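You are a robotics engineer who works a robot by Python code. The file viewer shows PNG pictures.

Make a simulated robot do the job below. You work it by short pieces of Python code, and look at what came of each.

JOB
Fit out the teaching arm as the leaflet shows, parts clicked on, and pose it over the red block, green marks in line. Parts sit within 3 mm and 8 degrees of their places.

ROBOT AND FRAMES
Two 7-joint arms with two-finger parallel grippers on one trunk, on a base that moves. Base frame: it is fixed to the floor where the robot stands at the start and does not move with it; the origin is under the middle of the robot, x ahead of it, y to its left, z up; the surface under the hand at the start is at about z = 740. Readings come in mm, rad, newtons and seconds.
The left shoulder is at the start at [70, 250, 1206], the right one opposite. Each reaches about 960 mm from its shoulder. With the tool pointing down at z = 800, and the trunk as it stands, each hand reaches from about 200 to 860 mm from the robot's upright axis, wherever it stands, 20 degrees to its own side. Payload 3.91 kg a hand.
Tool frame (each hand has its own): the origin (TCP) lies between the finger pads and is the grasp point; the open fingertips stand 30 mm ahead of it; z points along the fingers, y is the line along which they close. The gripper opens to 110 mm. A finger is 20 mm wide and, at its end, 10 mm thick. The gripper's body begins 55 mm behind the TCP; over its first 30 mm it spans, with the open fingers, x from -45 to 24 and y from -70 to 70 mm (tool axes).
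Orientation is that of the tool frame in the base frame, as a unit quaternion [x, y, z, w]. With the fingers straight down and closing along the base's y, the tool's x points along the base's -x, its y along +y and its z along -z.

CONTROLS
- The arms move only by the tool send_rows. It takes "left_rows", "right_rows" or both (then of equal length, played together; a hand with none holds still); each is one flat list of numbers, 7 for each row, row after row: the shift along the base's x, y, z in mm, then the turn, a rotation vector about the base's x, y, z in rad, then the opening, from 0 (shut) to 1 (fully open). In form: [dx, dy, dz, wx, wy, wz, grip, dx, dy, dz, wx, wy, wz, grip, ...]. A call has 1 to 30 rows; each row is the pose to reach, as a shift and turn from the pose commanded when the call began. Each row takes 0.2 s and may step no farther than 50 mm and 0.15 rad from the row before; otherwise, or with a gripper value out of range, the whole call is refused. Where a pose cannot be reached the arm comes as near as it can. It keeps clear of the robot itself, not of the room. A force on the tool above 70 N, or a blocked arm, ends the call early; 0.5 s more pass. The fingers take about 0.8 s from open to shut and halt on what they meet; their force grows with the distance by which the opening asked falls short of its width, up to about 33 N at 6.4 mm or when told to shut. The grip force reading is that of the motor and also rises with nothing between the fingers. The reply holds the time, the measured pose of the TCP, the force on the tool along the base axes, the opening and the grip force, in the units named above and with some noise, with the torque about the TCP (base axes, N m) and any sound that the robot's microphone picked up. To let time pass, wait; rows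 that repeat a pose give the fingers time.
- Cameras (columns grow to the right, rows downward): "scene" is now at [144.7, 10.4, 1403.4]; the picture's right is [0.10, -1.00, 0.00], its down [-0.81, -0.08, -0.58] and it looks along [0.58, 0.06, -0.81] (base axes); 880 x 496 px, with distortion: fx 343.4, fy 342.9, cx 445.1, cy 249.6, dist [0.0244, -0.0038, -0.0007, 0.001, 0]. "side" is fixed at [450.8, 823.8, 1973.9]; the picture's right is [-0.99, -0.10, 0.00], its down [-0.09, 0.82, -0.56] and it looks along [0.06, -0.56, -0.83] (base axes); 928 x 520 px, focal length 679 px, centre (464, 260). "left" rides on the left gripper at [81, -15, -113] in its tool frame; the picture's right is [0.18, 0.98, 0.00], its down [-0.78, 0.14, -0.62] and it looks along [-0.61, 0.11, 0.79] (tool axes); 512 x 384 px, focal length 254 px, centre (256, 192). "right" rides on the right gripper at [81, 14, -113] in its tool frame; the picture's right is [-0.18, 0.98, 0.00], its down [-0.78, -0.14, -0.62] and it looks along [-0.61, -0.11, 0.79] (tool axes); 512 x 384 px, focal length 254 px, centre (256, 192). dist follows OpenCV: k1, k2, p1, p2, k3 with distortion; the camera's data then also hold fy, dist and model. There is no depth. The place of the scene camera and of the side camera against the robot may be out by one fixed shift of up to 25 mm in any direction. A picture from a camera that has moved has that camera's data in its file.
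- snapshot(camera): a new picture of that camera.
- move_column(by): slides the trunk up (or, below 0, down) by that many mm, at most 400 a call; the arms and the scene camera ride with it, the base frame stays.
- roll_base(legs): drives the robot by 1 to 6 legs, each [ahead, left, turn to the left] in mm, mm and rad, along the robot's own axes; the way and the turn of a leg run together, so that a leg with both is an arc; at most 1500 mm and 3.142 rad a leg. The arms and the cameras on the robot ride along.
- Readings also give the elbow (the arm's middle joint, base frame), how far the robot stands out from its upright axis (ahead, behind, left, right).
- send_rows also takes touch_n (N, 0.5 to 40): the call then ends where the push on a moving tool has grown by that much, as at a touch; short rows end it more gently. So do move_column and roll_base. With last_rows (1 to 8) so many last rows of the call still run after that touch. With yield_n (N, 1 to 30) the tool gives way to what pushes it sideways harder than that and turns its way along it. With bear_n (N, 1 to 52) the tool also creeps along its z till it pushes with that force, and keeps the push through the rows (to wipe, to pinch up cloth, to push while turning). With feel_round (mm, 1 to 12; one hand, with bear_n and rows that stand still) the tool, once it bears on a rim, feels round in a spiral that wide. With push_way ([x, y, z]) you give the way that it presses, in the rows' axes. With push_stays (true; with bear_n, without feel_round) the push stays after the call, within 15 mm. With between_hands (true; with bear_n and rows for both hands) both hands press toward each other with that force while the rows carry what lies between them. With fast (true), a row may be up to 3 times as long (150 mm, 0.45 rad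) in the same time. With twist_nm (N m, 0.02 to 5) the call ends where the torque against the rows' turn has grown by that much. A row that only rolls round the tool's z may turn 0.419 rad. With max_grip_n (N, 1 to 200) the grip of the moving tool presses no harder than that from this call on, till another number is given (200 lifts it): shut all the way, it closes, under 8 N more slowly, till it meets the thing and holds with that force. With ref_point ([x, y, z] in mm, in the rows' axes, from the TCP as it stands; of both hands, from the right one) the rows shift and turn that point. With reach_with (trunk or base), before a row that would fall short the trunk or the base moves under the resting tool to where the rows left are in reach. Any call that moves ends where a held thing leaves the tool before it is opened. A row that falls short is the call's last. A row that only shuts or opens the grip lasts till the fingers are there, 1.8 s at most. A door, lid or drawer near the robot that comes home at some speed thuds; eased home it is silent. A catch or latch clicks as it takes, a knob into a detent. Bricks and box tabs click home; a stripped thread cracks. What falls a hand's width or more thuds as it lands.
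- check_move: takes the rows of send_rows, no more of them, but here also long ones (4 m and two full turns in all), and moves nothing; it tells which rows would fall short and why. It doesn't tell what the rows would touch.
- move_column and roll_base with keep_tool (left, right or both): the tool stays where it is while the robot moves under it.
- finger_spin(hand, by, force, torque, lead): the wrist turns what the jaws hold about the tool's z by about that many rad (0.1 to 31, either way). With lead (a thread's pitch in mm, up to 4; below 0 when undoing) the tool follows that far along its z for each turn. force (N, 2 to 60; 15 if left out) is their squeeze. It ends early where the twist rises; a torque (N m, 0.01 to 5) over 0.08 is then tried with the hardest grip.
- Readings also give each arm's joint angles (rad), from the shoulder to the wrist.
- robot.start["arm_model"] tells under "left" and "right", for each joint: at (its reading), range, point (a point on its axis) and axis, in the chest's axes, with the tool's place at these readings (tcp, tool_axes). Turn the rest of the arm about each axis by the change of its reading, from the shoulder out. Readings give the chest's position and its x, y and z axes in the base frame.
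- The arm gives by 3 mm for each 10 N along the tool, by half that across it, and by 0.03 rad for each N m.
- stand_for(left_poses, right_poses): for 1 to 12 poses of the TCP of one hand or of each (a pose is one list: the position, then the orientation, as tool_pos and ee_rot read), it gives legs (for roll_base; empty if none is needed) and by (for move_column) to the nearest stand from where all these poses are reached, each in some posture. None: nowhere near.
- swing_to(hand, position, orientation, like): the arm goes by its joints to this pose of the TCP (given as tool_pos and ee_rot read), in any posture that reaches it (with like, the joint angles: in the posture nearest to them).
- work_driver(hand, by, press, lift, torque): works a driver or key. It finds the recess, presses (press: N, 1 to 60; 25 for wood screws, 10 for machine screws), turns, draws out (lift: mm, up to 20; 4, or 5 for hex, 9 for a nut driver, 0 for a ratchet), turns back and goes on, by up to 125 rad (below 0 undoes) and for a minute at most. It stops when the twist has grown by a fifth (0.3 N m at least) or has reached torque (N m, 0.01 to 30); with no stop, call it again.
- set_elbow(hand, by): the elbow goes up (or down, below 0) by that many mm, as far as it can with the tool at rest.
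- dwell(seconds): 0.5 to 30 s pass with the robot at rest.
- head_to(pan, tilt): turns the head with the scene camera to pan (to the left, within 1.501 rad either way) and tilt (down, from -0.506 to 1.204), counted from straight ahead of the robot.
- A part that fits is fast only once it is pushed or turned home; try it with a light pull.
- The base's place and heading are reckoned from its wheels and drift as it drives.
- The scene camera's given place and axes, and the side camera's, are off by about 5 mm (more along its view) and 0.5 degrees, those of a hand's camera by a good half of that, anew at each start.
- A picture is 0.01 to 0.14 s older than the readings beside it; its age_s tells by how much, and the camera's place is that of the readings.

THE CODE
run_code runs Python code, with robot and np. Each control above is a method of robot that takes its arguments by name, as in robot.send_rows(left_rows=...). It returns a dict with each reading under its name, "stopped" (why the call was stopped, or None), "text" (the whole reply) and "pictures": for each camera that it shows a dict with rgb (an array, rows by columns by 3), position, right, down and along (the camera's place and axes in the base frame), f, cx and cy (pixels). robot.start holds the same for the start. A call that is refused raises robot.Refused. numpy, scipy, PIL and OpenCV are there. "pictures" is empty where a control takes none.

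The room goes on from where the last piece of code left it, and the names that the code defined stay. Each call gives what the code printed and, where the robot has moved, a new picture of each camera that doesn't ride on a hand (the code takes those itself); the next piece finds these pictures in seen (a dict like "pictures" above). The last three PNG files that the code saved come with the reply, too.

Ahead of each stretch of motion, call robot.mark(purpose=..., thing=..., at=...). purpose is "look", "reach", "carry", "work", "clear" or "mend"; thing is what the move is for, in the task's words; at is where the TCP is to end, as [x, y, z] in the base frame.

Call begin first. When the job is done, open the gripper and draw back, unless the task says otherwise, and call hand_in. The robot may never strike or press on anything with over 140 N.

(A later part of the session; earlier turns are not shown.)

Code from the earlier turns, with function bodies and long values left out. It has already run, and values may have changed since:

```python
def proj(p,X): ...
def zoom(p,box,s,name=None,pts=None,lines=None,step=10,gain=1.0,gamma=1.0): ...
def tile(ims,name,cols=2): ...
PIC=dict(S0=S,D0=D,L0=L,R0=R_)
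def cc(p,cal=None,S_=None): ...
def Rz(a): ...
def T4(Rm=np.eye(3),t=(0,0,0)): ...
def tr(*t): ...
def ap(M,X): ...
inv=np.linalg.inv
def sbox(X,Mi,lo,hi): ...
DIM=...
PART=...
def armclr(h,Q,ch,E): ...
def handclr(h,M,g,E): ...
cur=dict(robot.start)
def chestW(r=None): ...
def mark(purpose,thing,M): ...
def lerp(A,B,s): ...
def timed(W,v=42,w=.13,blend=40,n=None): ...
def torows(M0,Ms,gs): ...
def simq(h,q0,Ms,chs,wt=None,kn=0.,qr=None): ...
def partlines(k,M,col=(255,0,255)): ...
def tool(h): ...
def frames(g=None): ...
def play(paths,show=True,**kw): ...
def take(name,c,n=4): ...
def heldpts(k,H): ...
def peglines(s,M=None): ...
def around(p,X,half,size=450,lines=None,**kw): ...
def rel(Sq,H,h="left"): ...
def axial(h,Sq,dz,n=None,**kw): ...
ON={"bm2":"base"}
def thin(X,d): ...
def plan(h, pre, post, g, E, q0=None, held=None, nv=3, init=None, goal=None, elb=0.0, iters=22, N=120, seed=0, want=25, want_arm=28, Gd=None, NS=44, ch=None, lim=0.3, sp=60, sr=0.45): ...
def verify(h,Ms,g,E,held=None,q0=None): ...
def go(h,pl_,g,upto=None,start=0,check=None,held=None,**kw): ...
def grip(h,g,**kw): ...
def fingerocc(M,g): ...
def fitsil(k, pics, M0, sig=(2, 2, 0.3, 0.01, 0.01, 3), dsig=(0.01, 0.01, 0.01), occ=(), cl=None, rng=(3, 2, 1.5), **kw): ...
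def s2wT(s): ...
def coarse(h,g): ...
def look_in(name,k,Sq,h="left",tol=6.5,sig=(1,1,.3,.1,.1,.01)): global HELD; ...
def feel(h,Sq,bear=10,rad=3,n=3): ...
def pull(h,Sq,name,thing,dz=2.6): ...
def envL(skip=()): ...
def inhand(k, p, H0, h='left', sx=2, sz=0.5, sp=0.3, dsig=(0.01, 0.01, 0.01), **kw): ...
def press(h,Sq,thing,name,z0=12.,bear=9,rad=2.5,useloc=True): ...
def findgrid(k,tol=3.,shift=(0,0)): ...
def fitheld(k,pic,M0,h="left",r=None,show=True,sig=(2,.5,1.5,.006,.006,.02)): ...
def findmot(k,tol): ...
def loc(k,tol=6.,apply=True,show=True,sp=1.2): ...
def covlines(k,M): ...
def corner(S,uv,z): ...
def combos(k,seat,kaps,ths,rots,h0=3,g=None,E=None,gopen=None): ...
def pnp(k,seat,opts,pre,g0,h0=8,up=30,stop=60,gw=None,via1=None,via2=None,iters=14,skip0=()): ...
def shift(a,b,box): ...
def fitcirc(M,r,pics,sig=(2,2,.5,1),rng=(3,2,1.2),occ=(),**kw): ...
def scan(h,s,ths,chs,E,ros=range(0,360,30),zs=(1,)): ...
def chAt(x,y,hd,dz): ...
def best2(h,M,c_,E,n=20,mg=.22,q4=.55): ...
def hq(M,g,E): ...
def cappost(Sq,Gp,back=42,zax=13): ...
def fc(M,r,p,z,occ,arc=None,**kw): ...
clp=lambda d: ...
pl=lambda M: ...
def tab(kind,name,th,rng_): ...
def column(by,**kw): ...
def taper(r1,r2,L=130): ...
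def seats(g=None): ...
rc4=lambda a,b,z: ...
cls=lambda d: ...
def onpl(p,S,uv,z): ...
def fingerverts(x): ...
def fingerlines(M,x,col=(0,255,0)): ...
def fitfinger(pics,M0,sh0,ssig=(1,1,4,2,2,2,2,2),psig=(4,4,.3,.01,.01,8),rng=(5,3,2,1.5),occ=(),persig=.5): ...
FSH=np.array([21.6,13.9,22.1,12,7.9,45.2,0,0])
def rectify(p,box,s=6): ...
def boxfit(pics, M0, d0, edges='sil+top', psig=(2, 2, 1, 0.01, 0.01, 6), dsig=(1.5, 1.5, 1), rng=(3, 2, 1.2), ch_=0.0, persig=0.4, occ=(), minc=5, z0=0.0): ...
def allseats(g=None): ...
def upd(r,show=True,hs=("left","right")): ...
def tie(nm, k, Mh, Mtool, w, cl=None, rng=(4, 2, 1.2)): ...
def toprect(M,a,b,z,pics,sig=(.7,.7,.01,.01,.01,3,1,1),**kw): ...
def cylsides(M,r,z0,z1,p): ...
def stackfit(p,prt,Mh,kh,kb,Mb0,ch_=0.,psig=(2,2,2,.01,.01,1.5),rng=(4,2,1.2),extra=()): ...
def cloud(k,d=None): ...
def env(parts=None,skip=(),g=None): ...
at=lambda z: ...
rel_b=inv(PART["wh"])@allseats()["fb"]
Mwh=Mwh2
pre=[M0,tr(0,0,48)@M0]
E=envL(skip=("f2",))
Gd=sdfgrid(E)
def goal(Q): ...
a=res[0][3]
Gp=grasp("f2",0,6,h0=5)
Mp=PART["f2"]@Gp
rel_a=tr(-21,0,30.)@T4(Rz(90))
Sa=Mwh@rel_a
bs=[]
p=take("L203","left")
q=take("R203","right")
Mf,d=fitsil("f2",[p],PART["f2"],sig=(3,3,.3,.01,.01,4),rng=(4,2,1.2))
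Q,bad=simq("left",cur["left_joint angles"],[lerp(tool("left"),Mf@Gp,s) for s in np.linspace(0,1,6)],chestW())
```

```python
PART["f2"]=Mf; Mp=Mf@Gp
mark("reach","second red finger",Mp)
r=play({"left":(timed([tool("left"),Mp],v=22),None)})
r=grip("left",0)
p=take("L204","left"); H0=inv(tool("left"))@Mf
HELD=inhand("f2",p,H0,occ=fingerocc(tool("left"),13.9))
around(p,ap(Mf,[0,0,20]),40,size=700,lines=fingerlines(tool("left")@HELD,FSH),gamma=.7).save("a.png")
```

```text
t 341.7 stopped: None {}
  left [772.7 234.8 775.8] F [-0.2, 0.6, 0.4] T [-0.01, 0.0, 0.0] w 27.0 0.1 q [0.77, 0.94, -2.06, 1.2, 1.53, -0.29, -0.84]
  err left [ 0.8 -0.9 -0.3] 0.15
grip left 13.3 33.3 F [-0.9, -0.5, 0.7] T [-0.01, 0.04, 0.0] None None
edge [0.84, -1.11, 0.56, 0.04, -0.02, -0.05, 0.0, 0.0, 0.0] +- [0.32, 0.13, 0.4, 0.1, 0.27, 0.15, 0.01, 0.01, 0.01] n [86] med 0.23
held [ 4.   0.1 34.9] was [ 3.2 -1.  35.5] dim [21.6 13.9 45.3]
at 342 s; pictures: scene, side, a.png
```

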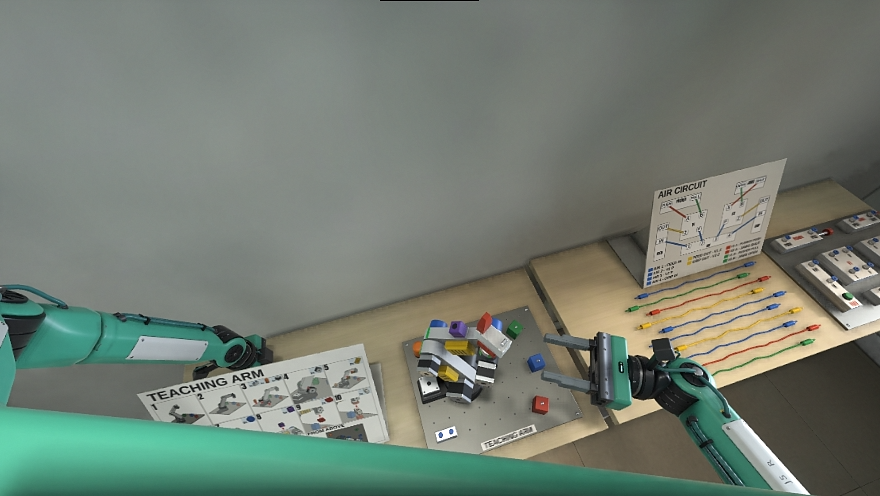

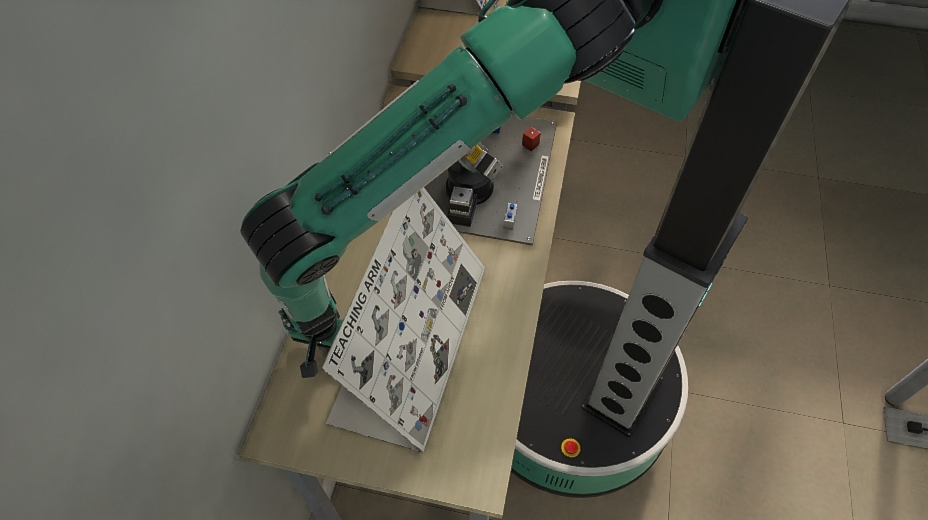

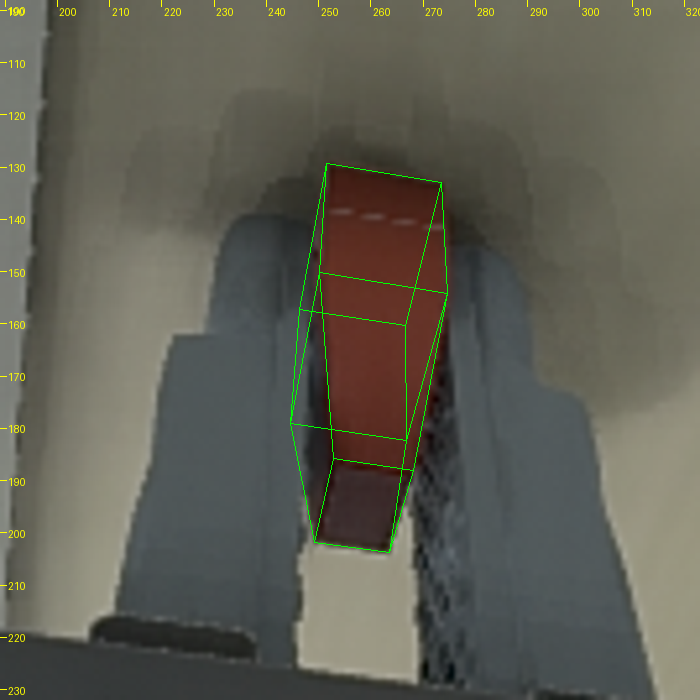

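```python
Hi=inv(HELD); M0=tool("left")
b=plan("left",[M0,tr(0,0,25)@M0],[Sa@tr(0,0,60)@Hi,Sa@tr(0,0,30)@Hi],14,E,Gd=Gd,held=heldpts("f2",HELD),iters=26,nv=3,init=dict(via=[(770,100,900),(660,-50,1100),(540,-200,1260)]),seed=1)
verify("left",b["Ms"],14,E,held=heldpts("f2",HELD))
if b["info"]["arm"]>=15 and b["info"]["short"]<=3:
    mark("carry","second red finger",Sa@tr(0,0,30)@Hi)
    r=go("left",b,None,upto=len(b["Ms"]))
    p=take("L205","left"); take("R205","right"); q=cc(PIC["R205"]); Mh=tool("left")@HELD
    ims=[]
    for q_ in (p,q): ims.append(around(q_,ap(Sa,[0,0,10]),55,size=600,lines=partlines("wh",Mwh,(0,255,0))+fingerlines(Mh,FSH,(255,255,0))+peglines("fa",Sa)))
    tile(ims,"a.png",2)
```

```text
{'c': 8.1, 'hand': 25, 'short': 0, 'arm': 22, 'armend': 45, 'self': 123, 'lim': 0.31, 'j': 6, 'err': 0.7, 'Lq': 3.5, 'Lt': 847, 'La': 0.6, 'minq6': 0.3} elbow by 0 q [1.21, 0.15, -1.59, 2.08, 1.13, -1.65, 1.27]
verify n 49 fing (4.7, 'table', 0) body (18.7, 'f1', 30) held (0.5, 'table', 0) arm 21 0 miss 0.2 q [1.22, 0.15, -1.59, 2.08, 1.13, -1.65, 1.27]
t 348.2 stop None {} pos [ 485.6 -256.4 1207.2] err [1.727, 0.002] F [0.7, -0.2, -0.1] w 13.3 
  q [1.21, 0.15, -1.58, 2.1, 1.13, -1.66, 1.28] pred [1.21, 0.15, -1.59, 2.08, 1.13, -1.65, 1.27]
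at 348 s; pictures: scene, side, a.png
```

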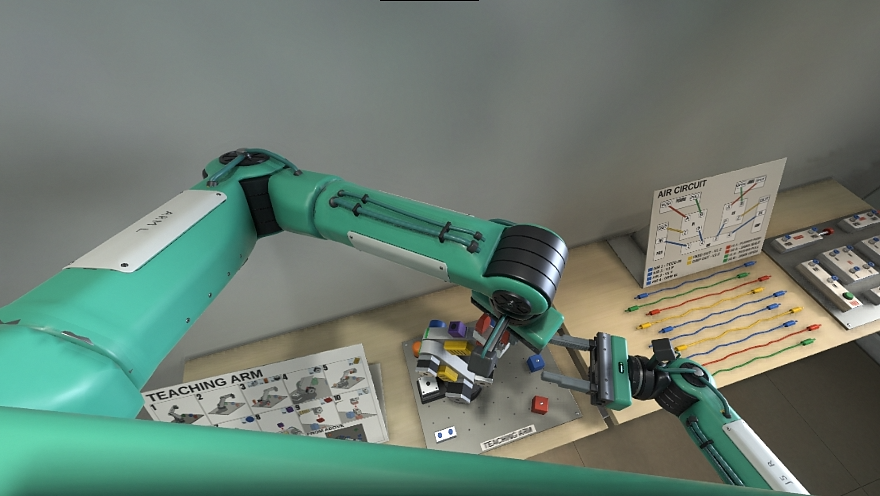

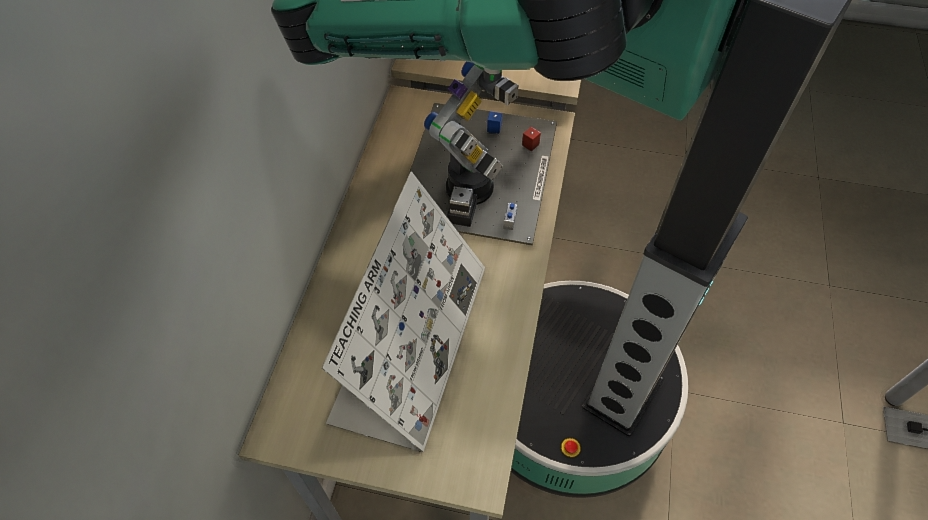

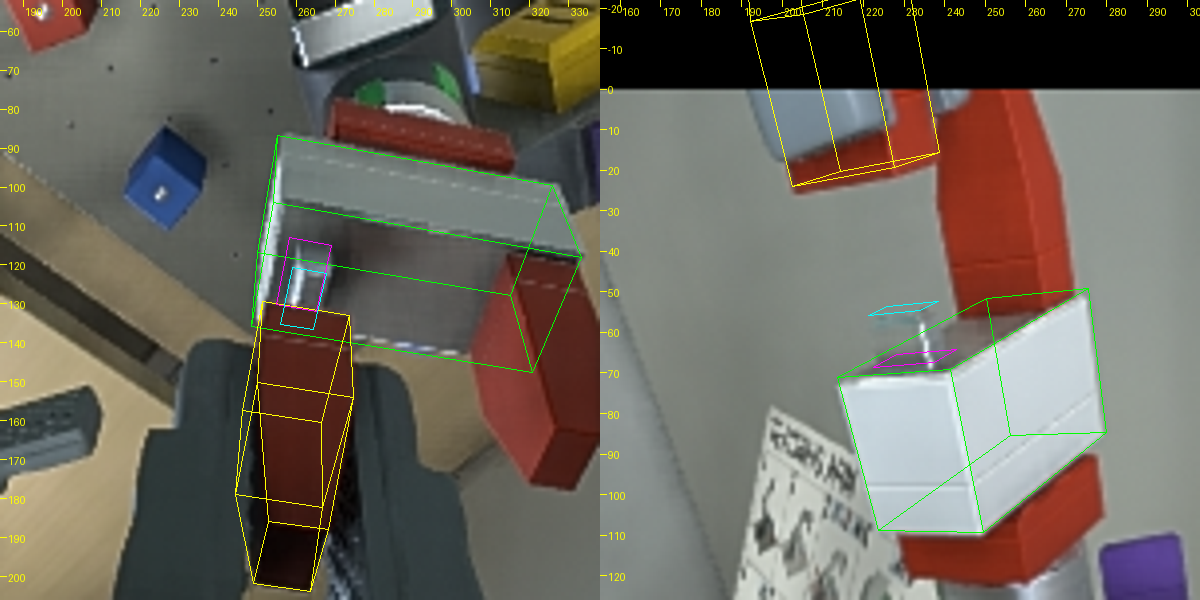

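```python
def occf(M,d,m=1.2): 
    Mi=inv(M); return lambda Y:sbox(Y,Mi,(-d[0]/2-m,-d[1]/2-m,-.5),(d[0]/2+m,d[1]/2+m,d[2]+m))
o1=occf(Mwh@rel_b,DIM["f1"])
prt=tie("R205","f2",Mh,tool("left"),13.9)
M2,d,ln=stackfit(p,prt,Mh,"f2","wh",Mwh,ch_=1.,psig=(2,2,2,.01,.01,.2),extra=fingerocc(tool("left"),13.9)+[o1])
Sq=M2@rel_a; at=lambda z:Sq@tr(0,0,z)@inv(HELD); rel(Sq,HELD)
if np.abs((inv(Mwh)@M2)[:3,3]).max()<3:
    mark("carry","second red finger",at(15))
    r=play({"left":(timed([tool("left"),at(15)],v=12,n=4),None)})
    p=take("L206","left"); take("R206","right"); Mh=tool("left")@HELD; prt=tie("R206","f2",Mh,tool("left"),13.9)
    Mwh2,d,ln=stackfit(p,prt,Mh,"f2","wh",M2,ch_=1.,psig=(2,2,2,.01,.01,.2),extra=fingerocc(tool("left"),13.9)+[o1])
    Sq2=Mwh2@rel_a; rel(Sq2,HELD)
    ims=[]
    for q_ in (p,prt):
        ims.append(around(q_,ap(Sq2,[0,0,8]),40,size=600)); ims.append(around(q_,ap(Sq2,[0,0,8]),40,size=600,lines=ln+fingerlines(Mh,FSH,(255,255,0))+peglines("fa",Sq2)))
    tile(ims,"a.png",2)
```

```text
edge [-0.18, 0.39, -1.3, -0.0, -0.0, 0.0, 0.0, 0.0, 0.0] +- [1.2, 1.67, 0.16, 0.01, 0.01, 0.01, 0.01, 0.01, 0.01] n [44] med 0.15
tie [-0.1 -0.  -1.3]
boxfit [ 0.7  1.   0.5 -0.  -0.   0. ] dim [57.7 25.8 30. ] n [138, 134]
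  in seat [-0.7  2.3 30.3] [ 0.  -0.1 -0.1] F [-0.5 -0.6 -0.1] T [-0.01, -0.01, -0.02]
t 349.2 stopped: None {}
  left [ 487.4 -254.1 1191.6] F [-0.1, -1.4, -1.4] T [0.02, -0.02, -0.01] w 13.3 33.2 q [1.19, 0.16, -1.61, 2.09, 1.1, -1.64, 1.27]
  err left [ 0.   0.7 -0.3] 0.13
edge [-0.94, -0.23, -1.34, -0.0, 0.0, -0.0, 0.0, 0.0, -0.0] +- [1.33, 2.09, 0.37, 0.01, 0.01, 0.01, 0.01, 0.01, 0.01] n [48] med 0.37
tie [ 0.7 -0.6 -1.4]
boxfit [-0.1 -0.2  0.5 -0.  -0.  -0.1] dim [57.7 25.8 30. ] n [116, 110]
  in seat [ 0.9 -0.4 14.3] [ 0.  -0.1  0. ] F [-1.2  0.7 -1.4] T [-0.03, -0.01, -0.01]
at 349 s; pictures: scene, side, a.png
```

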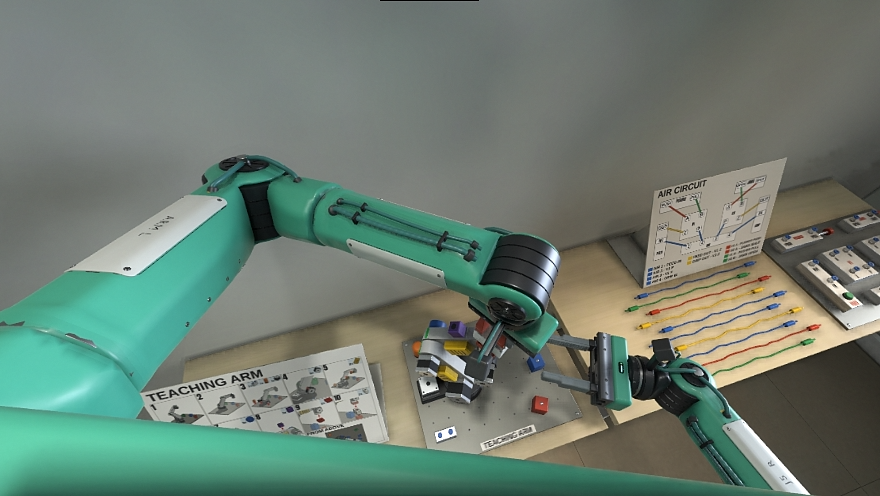

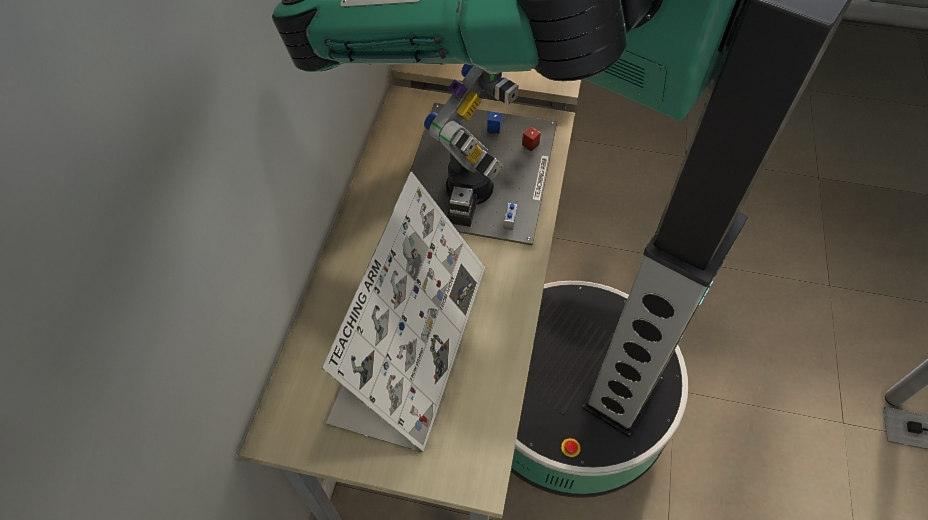

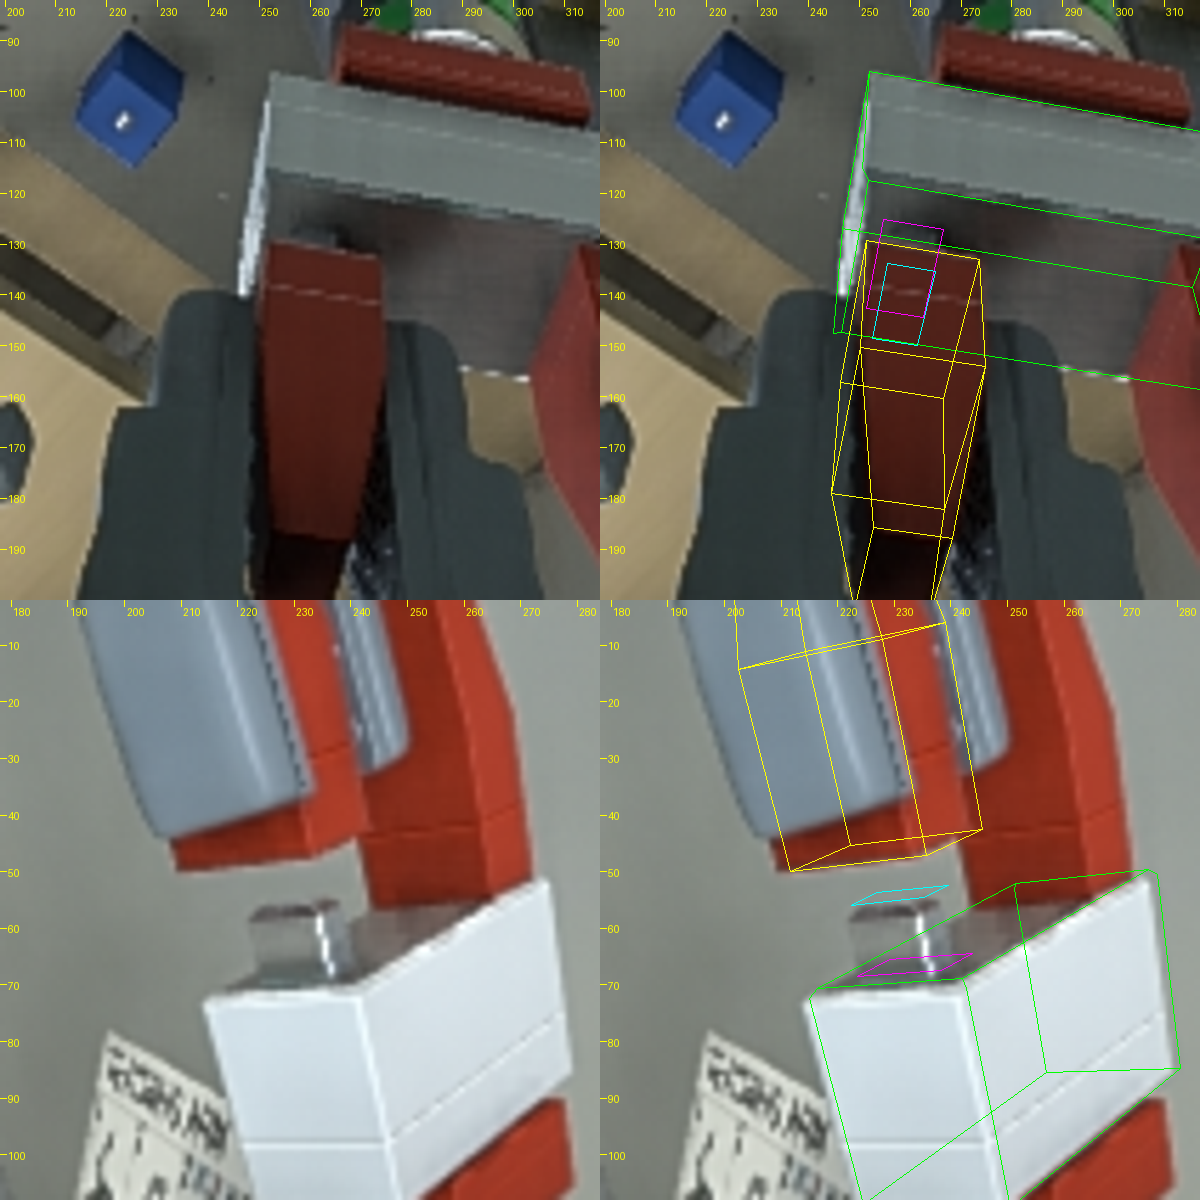

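```python
Mwh=Mwh2@tr(0,0,-.5); Sq=Mwh@rel_a@tr(-.3,0,0)
r=press("left",Sq,"second red finger","L207",z0=11,bear=5,useloc=False)
q=take("R207","right"); p=cc(PIC["L207"])
tile([around(p,ap(Sq,[0,0,8]),45,size=600),around(q,ap(Sq,[0,0,8]),45,size=600)],"a.png",2)
```

```text
>>> HEARD snap at 352.6
{'left_mean force': [-0.04, 0.26, 1.71], 'right_mean force': [-0.01, 0.03, 0.02], 'the left tool went since the first touch': [-0.1, 0.2, -0.8], 'heard': 'snap', 'stopped in row 2 (left hand)': 'it sank and bears again, or is held from two sides; the commanded pose is now the measured one'} 352.6 stopped in row 2 (left hand): it sank and bears again, or is held from two sides; the commanded pose is now the measured one
  in seat [-0.1  0.1  0.9] [-0.2  0.1  0. ] F [ 0.5 -0.6 -1.4] T [0.03, -0.03, 0.02]
at 353 s; pictures: scene, side, a.png
```

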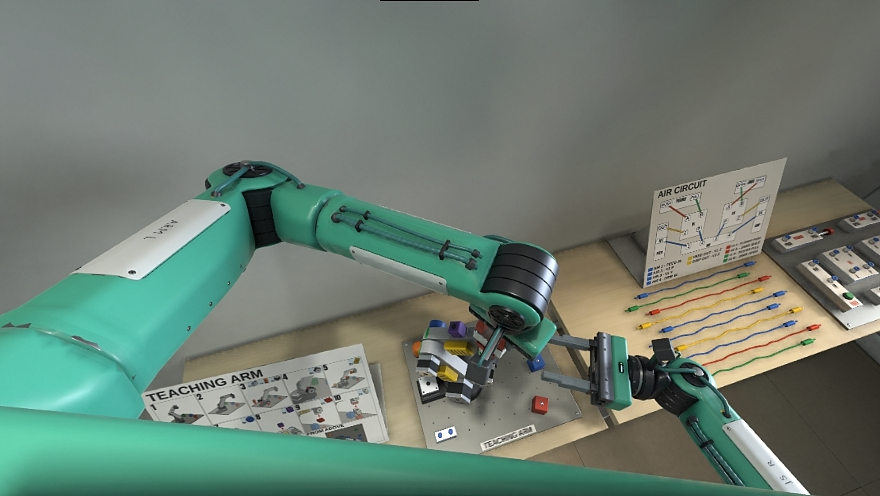

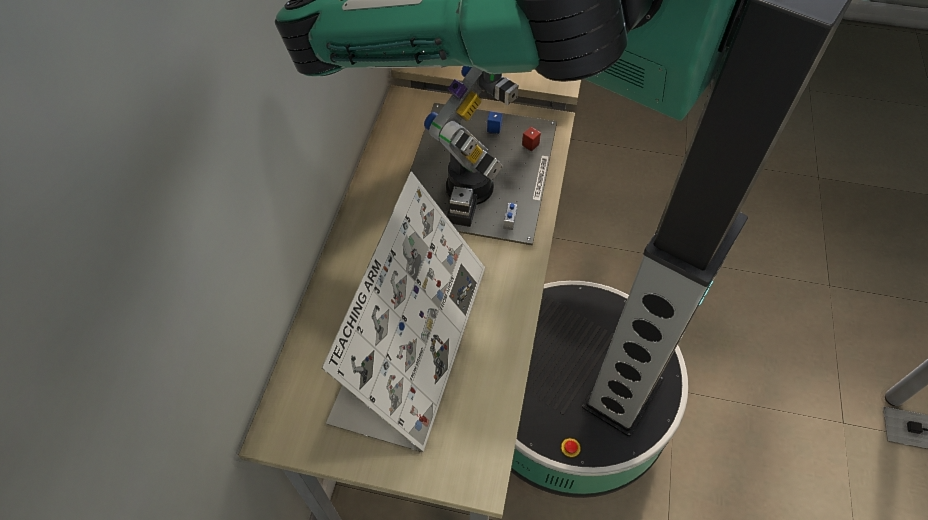

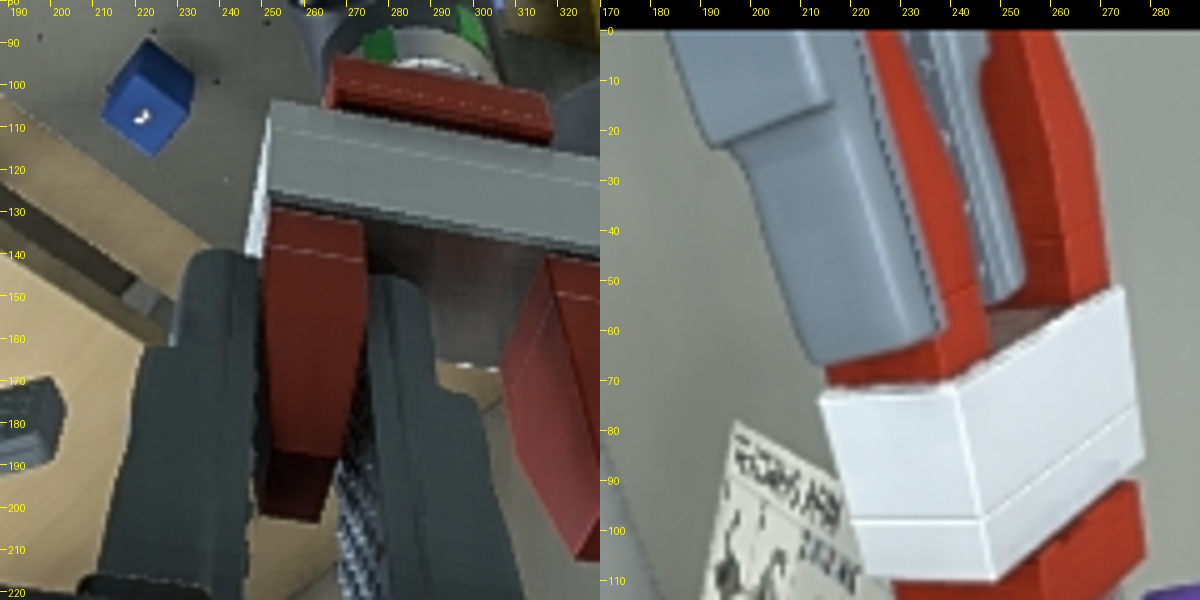

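```python
mark("work","second red finger",tr(*(Sq[:3,2]*1.1))@tool("left"))
r=axial("left",Sq,1.2,n=2); rel(Sq,HELD); print(r.get("heard"))
q=take("R208","right"); p=take("L208","left")
PART["f2"]=Sq.copy(); ON["f2"]="fa"
tile([zoom(p,(128,0,384,256),2.5),zoom(q,(128,0,384,256),2.5)],"a.png",2)
```

```text
in seat [-0.1  0.1  1.5] [-0.2  0.1  0. ] F [ 0.2 -1.  -3.2] T [0.08, -0.04, 0.01]
None
at 353 s; pictures: scene, side, a.png
```

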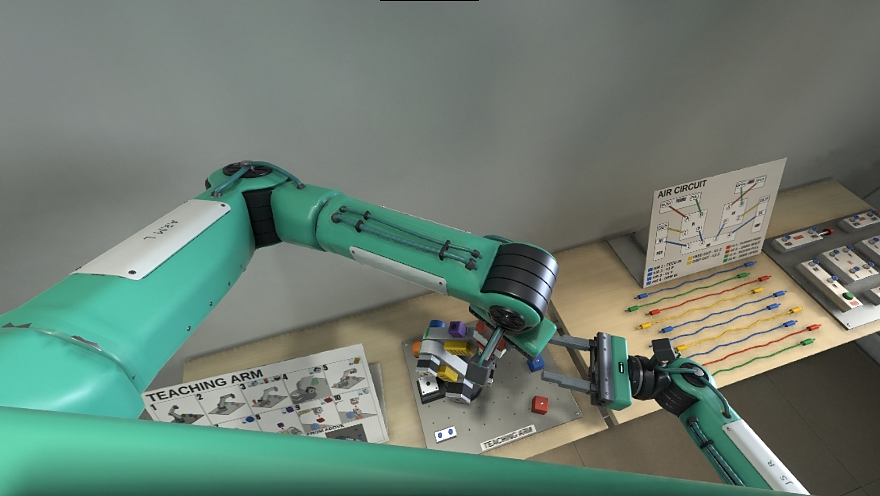

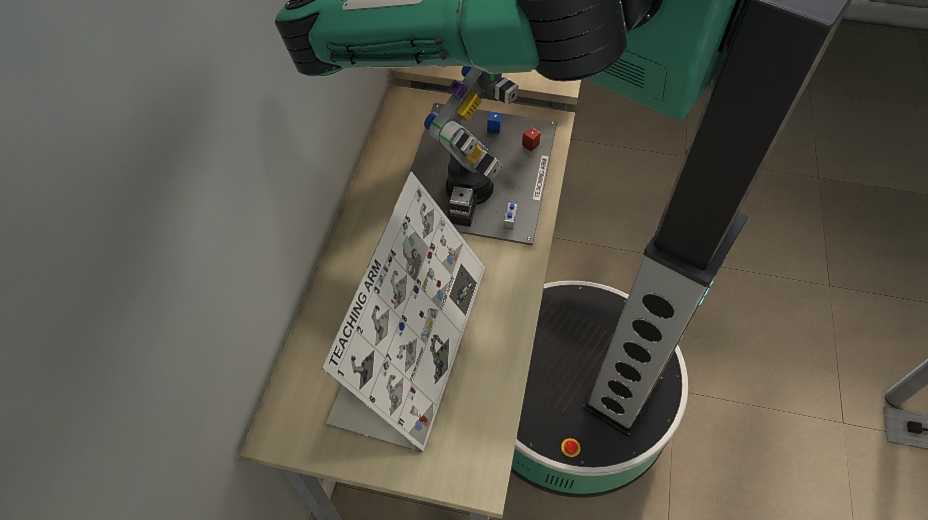

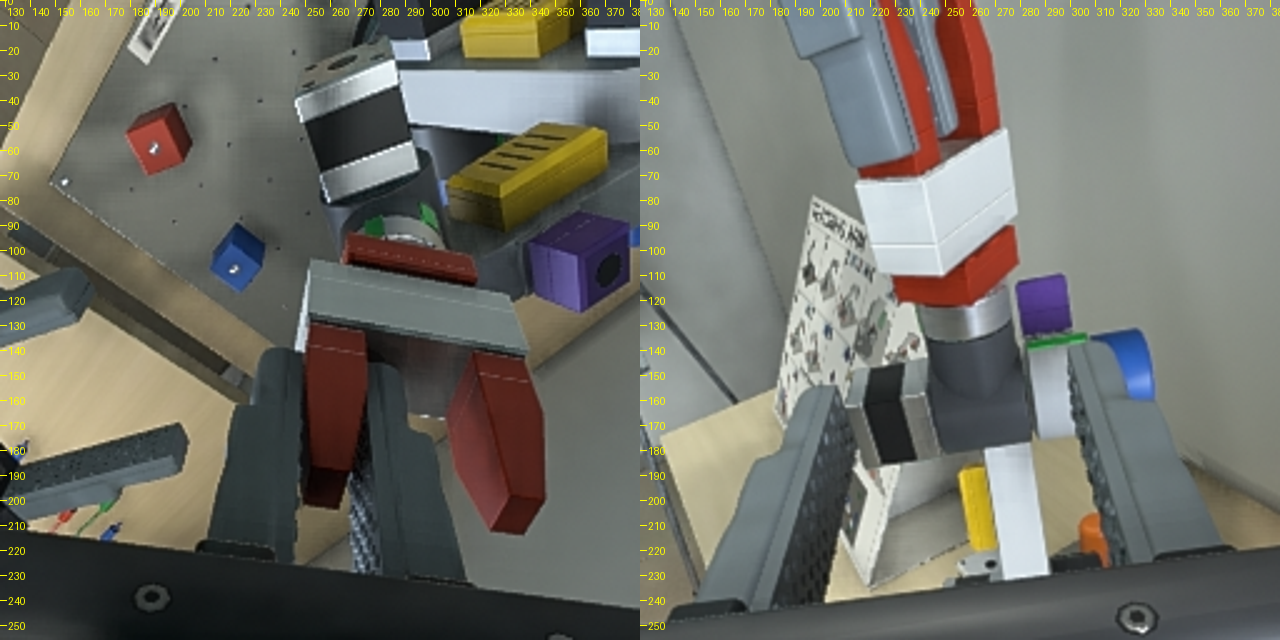

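```python
ims=[rectify(cc(PIC[n]),(0,0,421,302),2.2) for n in ("L97","L103","L45","L3")]
tile(ims,"a.png",2)
print(list(PIC))
```

```text
['S0', 'D0', 'L0', 'R0', 'S1', 'D1', 'L2', 'R2', 'S2', 'D2', 'L3', 'R3', 'L4', 'R4', 'S5', 'D5', 'R5', 'L6', 'R6', 'L7', 'R7', 'S7', 'D7', 'L9', 'R9', 'S9', 'D9', '_t', 'L10', 'D10', 'L11', 'L12', 'L13', 'L14', 'L15', 'L16', 'L17', 'D17', 'S17', 'L18', 'L19', 'L20', 'L21', 'L22', 'L23', 'L24', 'L25', 'L26', 'L27', 'L28', 'R28', 'L29', 'L30', 'L31', 'L32', 'L33', 'L34', 'R34', 'L35', 'L36', 'L37', 'L38', 'L39', 'L40', 'R40', 'L41', 'R41', 'L42', 'L43', 'R43', 'L44', 'L45', 'L46', 'L47', 'R47', 'L48', 'R48', 'L49', 'R49', 'L50', 'R50', 'L51', 'L52', 'R52', 'L53', 'R53', 'L54', 'R54', 'L55', 'R55', 'L56', 'L57', 'L58', 'L59', 'R59', 'L60', 'R60', 'L61', 'R61', 'L62', 'L63', 'L64', 'L65', 'L66', 'R66', 'L67', 'L68', 'R68', 'L69', 'S70', 'D70', 'L71', 'L72', 'L73', 'R73', 'L74', 'R74', 'L75', 'R75', 'L76', 'R76', 'S76', 'L77', 'L78', 'L79', 'R79', 'S79', 'L80', 'R80', 'S80', 'L81', 'R81', 'L82', 'R82', 'L83', 'R83', 'S83', 'D83', 'L84', 'L85', 'L86', 'R86', 'R86b', 'L87', 'R87', 'R88', 'L88', 'R89', 'L90', 'L91', 'L92', 'R92', 'L93', 'R93', 'L94', 'R94', 'L95', 'R95', 'R96', 'L97', 'R97', 'L98', 'L99', 'R99', 'L100', 'R100', 'L101', 'R101', 'R102', 'L102', 'L103', 'R103', 'L104', 'L105', 'R105', 'L200', 'R200', 'L201', 'R201', 'R202', 'L202', 'L203', 'R203', 'L204', 'L205', 'R205', 'L206', 'R206', 'L207', 'R207', 'R208', 'L208']
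at 353 s; pictures: a.png
```

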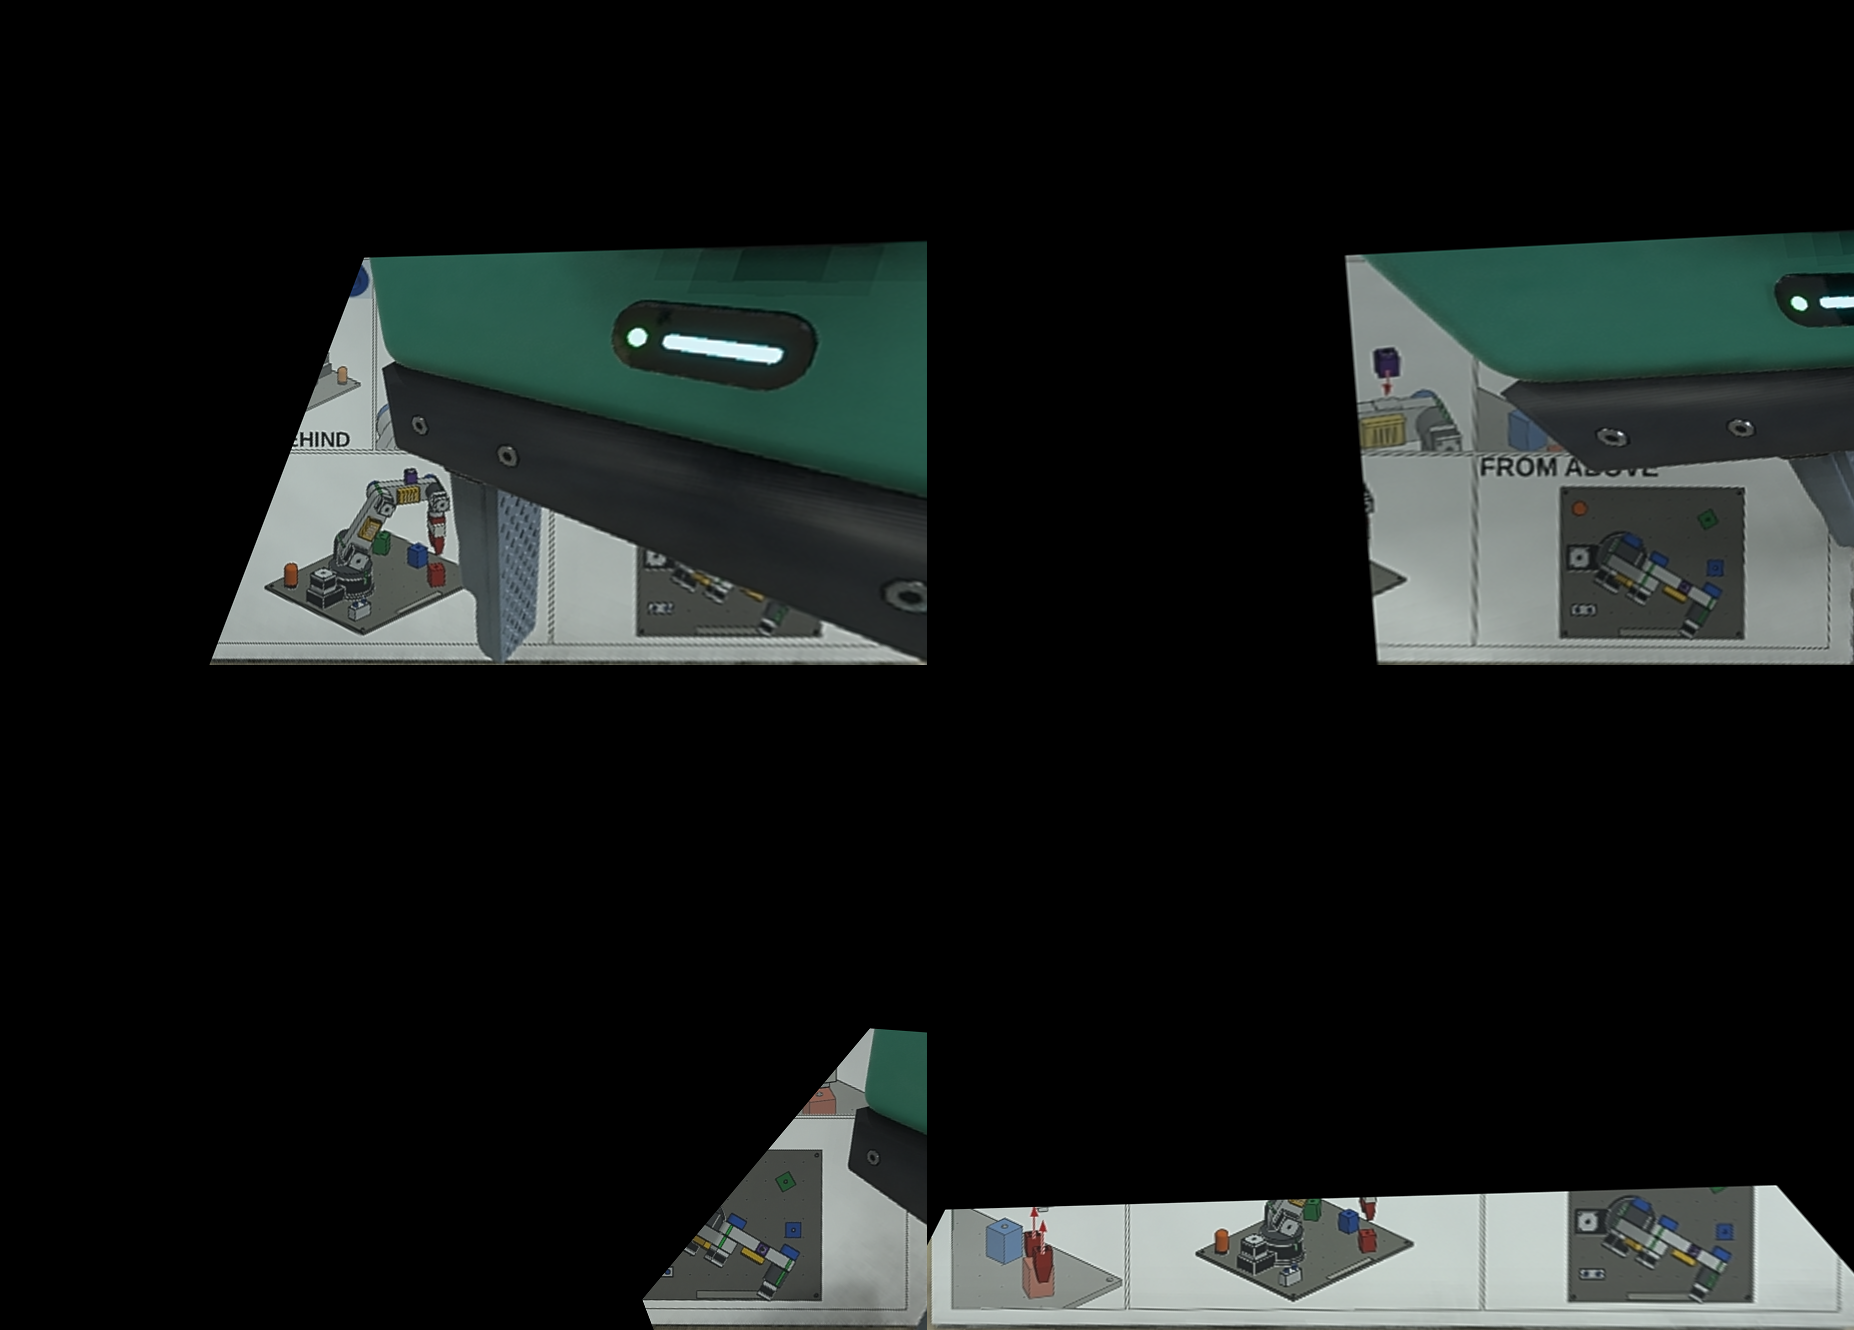

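```python
tile([rectify(cc(PIC["L97"]),(115,10,215,100),9),rectify(cc(PIC["L45"]),(300,10,390,90),10)],"a.png",2)
F=frames(); ims=[]
def seesc(p,X,mn=0.):
    v=np.array(X)-p["position"]; z=v@p["along"]
    if z<30: return None
    u=proj(p,X)[0]; h,w=p["rgb"].shape[:2]
    return (u,z) if (10<u[0]<w-10 and 10<u[1]<(h-10 if p["cam"] not in("left","right") else 215)) else None
for nm,X in (("sh",ap(F["sh"],[0,0,0])),("el",ap(F["fo"],[0,0,0])),("wr",ap(F["wr"],[0,0,0]))):
    c=[]
    for n in list(PIC)[30:]:
        if n[0] in "LR":
            q=cc(PIC[n]); s=seesc(q,X)
            if s is not None and s[1]<330: d=inv(F["sh"])[:3,:3]@(q["position"]-X); c.append((n,int(s[1]),(d/np.linalg.norm(d)).round(1).tolist()))
    print(nm,c)
```

```text
sh [('L11', 123, [-0.3, -0.7, 0.6]), ('L12', 123, [-0.3, -0.7, 0.6]), ('L13', 123, [-0.3, -0.7, 0.6]), ('L28', 247, [-0.2, -0.9, 0.2]), ('L29', 209, [-0.3, -0.9, 0.3]), ('L30', 197, [-0.3, -0.9, 0.3]), ('L31', 198, [-0.3, -0.9, 0.3]), ('L34', 216, [-0.5, -0.9, -0.0]), ('L35', 185, [-0.6, -0.8, -0.0]), ('L36', 176, [-0.6, -0.8, -0.0]), ('L37', 176, [-0.6, -0.8, -0.0]), ('L46', 211, [-0.5, -0.8, 0.2]), ('L47', 184, [-0.6, -0.7, 0.2]), ('L48', 173, [-0.7, -0.7, 0.2]), ('L49', 173, [-0.7, -0.7, 0.2]), ('L59', 261, [-0.2, 0.7, 0.7]), ('L60', 244, [-0.2, 0.7, 0.6]), ('L61', 233, [-0.2, 0.7, 0.7]), ('L62', 233, [-0.2, 0.7, 0.7]), ('L66', 232, [-0.0, 0.9, 0.4]), ('L67', 218, [-0.0, 1.0, 0.2]), ('L68', 205, [-0.1, 1.0, 0.2]), ('L69', 205, [-0.1, 1.0, 0.2]), ('L93', 320, [-0.0, -0.3, 0.9]), ('L94', 316, [-0.0, -0.3, 0.9]), ('L95', 311, [-0.0, -0.3, 0.9]), ('L101', 325, [0.0, -0.3, 1.0]), ('L102', 325, [0.0, -0.3, 1.0])]
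el [('L34', 232, [-0.2, -0.8, -0.5]), ('L35', 201, [-0.2, -0.8, -0.6]), ('L36', 191, [-0.2, -0.8, -0.6]), ('L37', 191, [-0.2, -0.8, -0.6]), ('L41', 119, [-0.2, -0.9, -0.2]), ('L42', 110, [-0.2, -0.9, -0.3]), ('L43', 110, [-0.2, -0.9, -0.3]), ('L46', 226, [-0.3, -0.9, -0.3]), ('L47', 198, [-0.4, -0.9, -0.3]), ('L48', 187, [-0.4, -0.8, -0.3]), ('L49', 188, [-0.4, -0.8, -0.3]), ('L59', 228, [0.1, 0.9, 0.4]), ('L60', 211, [0.0, 1.0, 0.3]), ('L61', 199, [0.0, 1.0, 0.3]), ('L62', 199, [0.0, 1.0, 0.3]), ('L73', 200, [0.3, 0.8, 0.4]), ('L74', 195, [0.4, 0.9, 0.3]), ('L75', 183, [0.4, 0.9, 0.3]), ('L76', 182, [0.4, 0.9, 0.3]), ('L92', 241, [0.2, -0.4, 0.9]), ('L93', 225, [0.2, -0.4, 0.9]), ('L94', 221, [0.2, -0.4, 0.9]), ('L95', 216, [0.2, -0.4, 0.9]), ('L99', 252, [0.2, -0.4, 0.9]), ('L100', 238, [0.2, -0.4, 0.9]), ('L101', 230, [0.2, -0.4, 0.9]), ('L102', 230, [0.2, -0.4, 0.9]), ('L201', 245, [0.2, -0.4, 0.9]), ('L202', 245, [0.2, -0.4, 0.9]), ('L205', 290, [0.3, -0.3, 0.9]), ('L206', 279, [0.3, -0.3, 0.9]), ('L207', 269, [0.3, -0.3, 0.9]), ('L208', 269, [0.3, -0.3, 0.9])]
wr [('R28', 253, [0.9, -0.0, 0.5]), ('L34', 329, [-0.5, -0.7, -0.6]), ('R34', 253, [0.9, -0.0, 0.5]), ('L40', 250, [-0.6, -0.7, -0.4]), ('R40', 252, [0.9, -0.0, 0.5]), ('L41', 222, [-0.6, -0.6, -0.5]), ('R41', 253, [0.9, -0.0, 0.5]), ('L42', 214, [-0.7, -0.6, -0.5]), ('L43', 214, [-0.7, -0.6, -0.5]), ('R43', 253, [0.9, -0.0, 0.5]), ('L46', 322, [-0.6, -0.7, -0.4]), ('L47', 294, [-0.7, -0.6, -0.4]), ('R47', 253, [0.9, -0.0, 0.5]), ('R48', 253, [0.9, -0.0, 0.5]), ('R49', 253, [0.9, -0.0, 0.5]), ('R50', 253, [0.9, -0.0, 0.5]), ('L52', 224, [-0.4, -0.9, -0.0]), ('R52', 253, [0.9, -0.0, 0.5]), ('L53', 197, [-0.5, -0.8, -0.1]), ('R53', 253, [0.9, -0.0, 0.5]), ('L54', 188, [-0.6, -0.8, -0.1]), ('R54', 253, [0.9, -0.0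, 0.5]), ('L55', 188, [-0.6, -0.8, -0.1]), ('R55', 253, [0.9, -0.0, 0.5]), ('R59', 253, [0.9, -0.0, 0.5]), ('R60', 253, [0.9, -0.0, 0.5]), ('R61', 253, [0.9, -0.0, 0.5]), ('R66', 210, [1.0, -0.0, 0.2]), ('R68', 210, [1.0, -0.0, 0.2]), ('L73', 216, [-0.1, 1.0, 0.2]), ('R73', 210, [1.0, -0.0, 0.2]), ('L74', 211, [-0.1, 1.0, 0.1]), ('R74', 210, [1.0, -0.0, 0.2]), ('L75', 199, [-0.1, 1.0, 0.1]), ('R75', 210, [1.0, -0.0, 0.2]), ('L76', 198, [-0.1, 1.0, 0.1]), ('R76', 210, [1.0, -0.0, 0.2]), ('L79', 244, [-1.0, -0.0, 0.3]), ('R79', 210, [1.0, -0.0, 0.2]), ('L80', 226, [-1.0, -0.0, 0.2]), ('R80', 210, [1.0, -0.0, 0.2]), ('L81', 219, [-1.0, -0.0, 0.2]), ('R81', 210, [1.0, -0.0, 0.2]), ('L82', 219, [-1.0, -0.0, 0.2]), ('R82', 210, [1.0, -0.0, 0.2]), ('R83', 210, [1.0, -0.0, 0.2]), ('L84', 238, [-1.0, -0.0, 0.3]), ('L85', 220, [-1.0, -0.0, 0.2]), ('L86', 227, [-1.0, -0.0, 0.2]), ('R86', 210, [1.0, -0.0, 0.2]), ('R86b', 210, [1.0, -0.0, 0.2]), ('L87', 220, [-1.0, -0.0, 0.2]), ('R87', 210, [1.0, -0.0, 0.2]), ('R88', 210, [1.0, -0.0, 0.2]), ('L88', 220, [-1.0, -0.0, 0.2]), ('R89', 210, [1.0, -0.0, 0.2]), ('L92', 238, [-0.2, -0.5, 0.9]), ('R92', 265, [0.9, -0.0, 0.5]), ('L93', 220, [-0.2, -0.5, 0.8]), ('R93', 265, [0.9, -0.0, 0.5]), ('L94', 215, [-0.2, -0.5, 0.8]), ('R94', 265, [0.9, -0.0, 0.5]), ('L95', 210, [-0.2, -0.6, 0.8]), ('R95', 265, [0.9, -0.0, 0.5]), ('R96', 265, [0.9, -0.0, 0.5]), ('R97', 265, [0.9, -0.0, 0.5]), ('L99', 246, [-0.2, -0.5, 0.9]), ('R99', 265, [0.9, -0.0, 0.5]), ('L100', 231, [-0.2, -0.5, 0.9]), ('R100', 265, [0.9, -0.0, 0.5]), ('L101', 223, [-0.2, -0.5, 0.8]), ('R101', 265, [0.9, -0.0, 0.5]), ('R102', 265, [0.9, -0.0, 0.5]), ('L102', 223, [-0.2, -0.5, 0.8]), ('R103', 265, [0.9, -0.0, 0.5]), ('L105', 255, [-0.2, -0.4, 0.9]), ('R105', 265, [0.9, -0.0, 0.5]), ('L200',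 245, [-0.2, -0.4, 0.9]), ('R200', 265, [0.9, -0.0, 0.5]), ('L201', 237, [-0.2, -0.4, 0.9]), ('R201', 265, [0.9, -0.0, 0.5]), ('R202', 265, [0.9, -0.0, 0.5]), ('L202', 238, [-0.2, -0.4, 0.9]), ('R203', 265, [0.9, -0.0, 0.5]), ('L205', 271, [-0.0, -0.4, 0.9]), ('R205', 265, [0.9, -0.0, 0.5]), ('L206', 260, [-0.1, -0.4, 0.9]), ('R206', 265, [0.9, -0.0, 0.5]), ('L207', 250, [-0.1, -0.4, 0.9]), ('R207', 265, [0.9, -0.0, 0.5]), ('R208', 265, [0.9, -0.0, 0.5]), ('L208', 250, [-0.1, -0.4, 0.9])]
at 353 s; pictures: a.png
```

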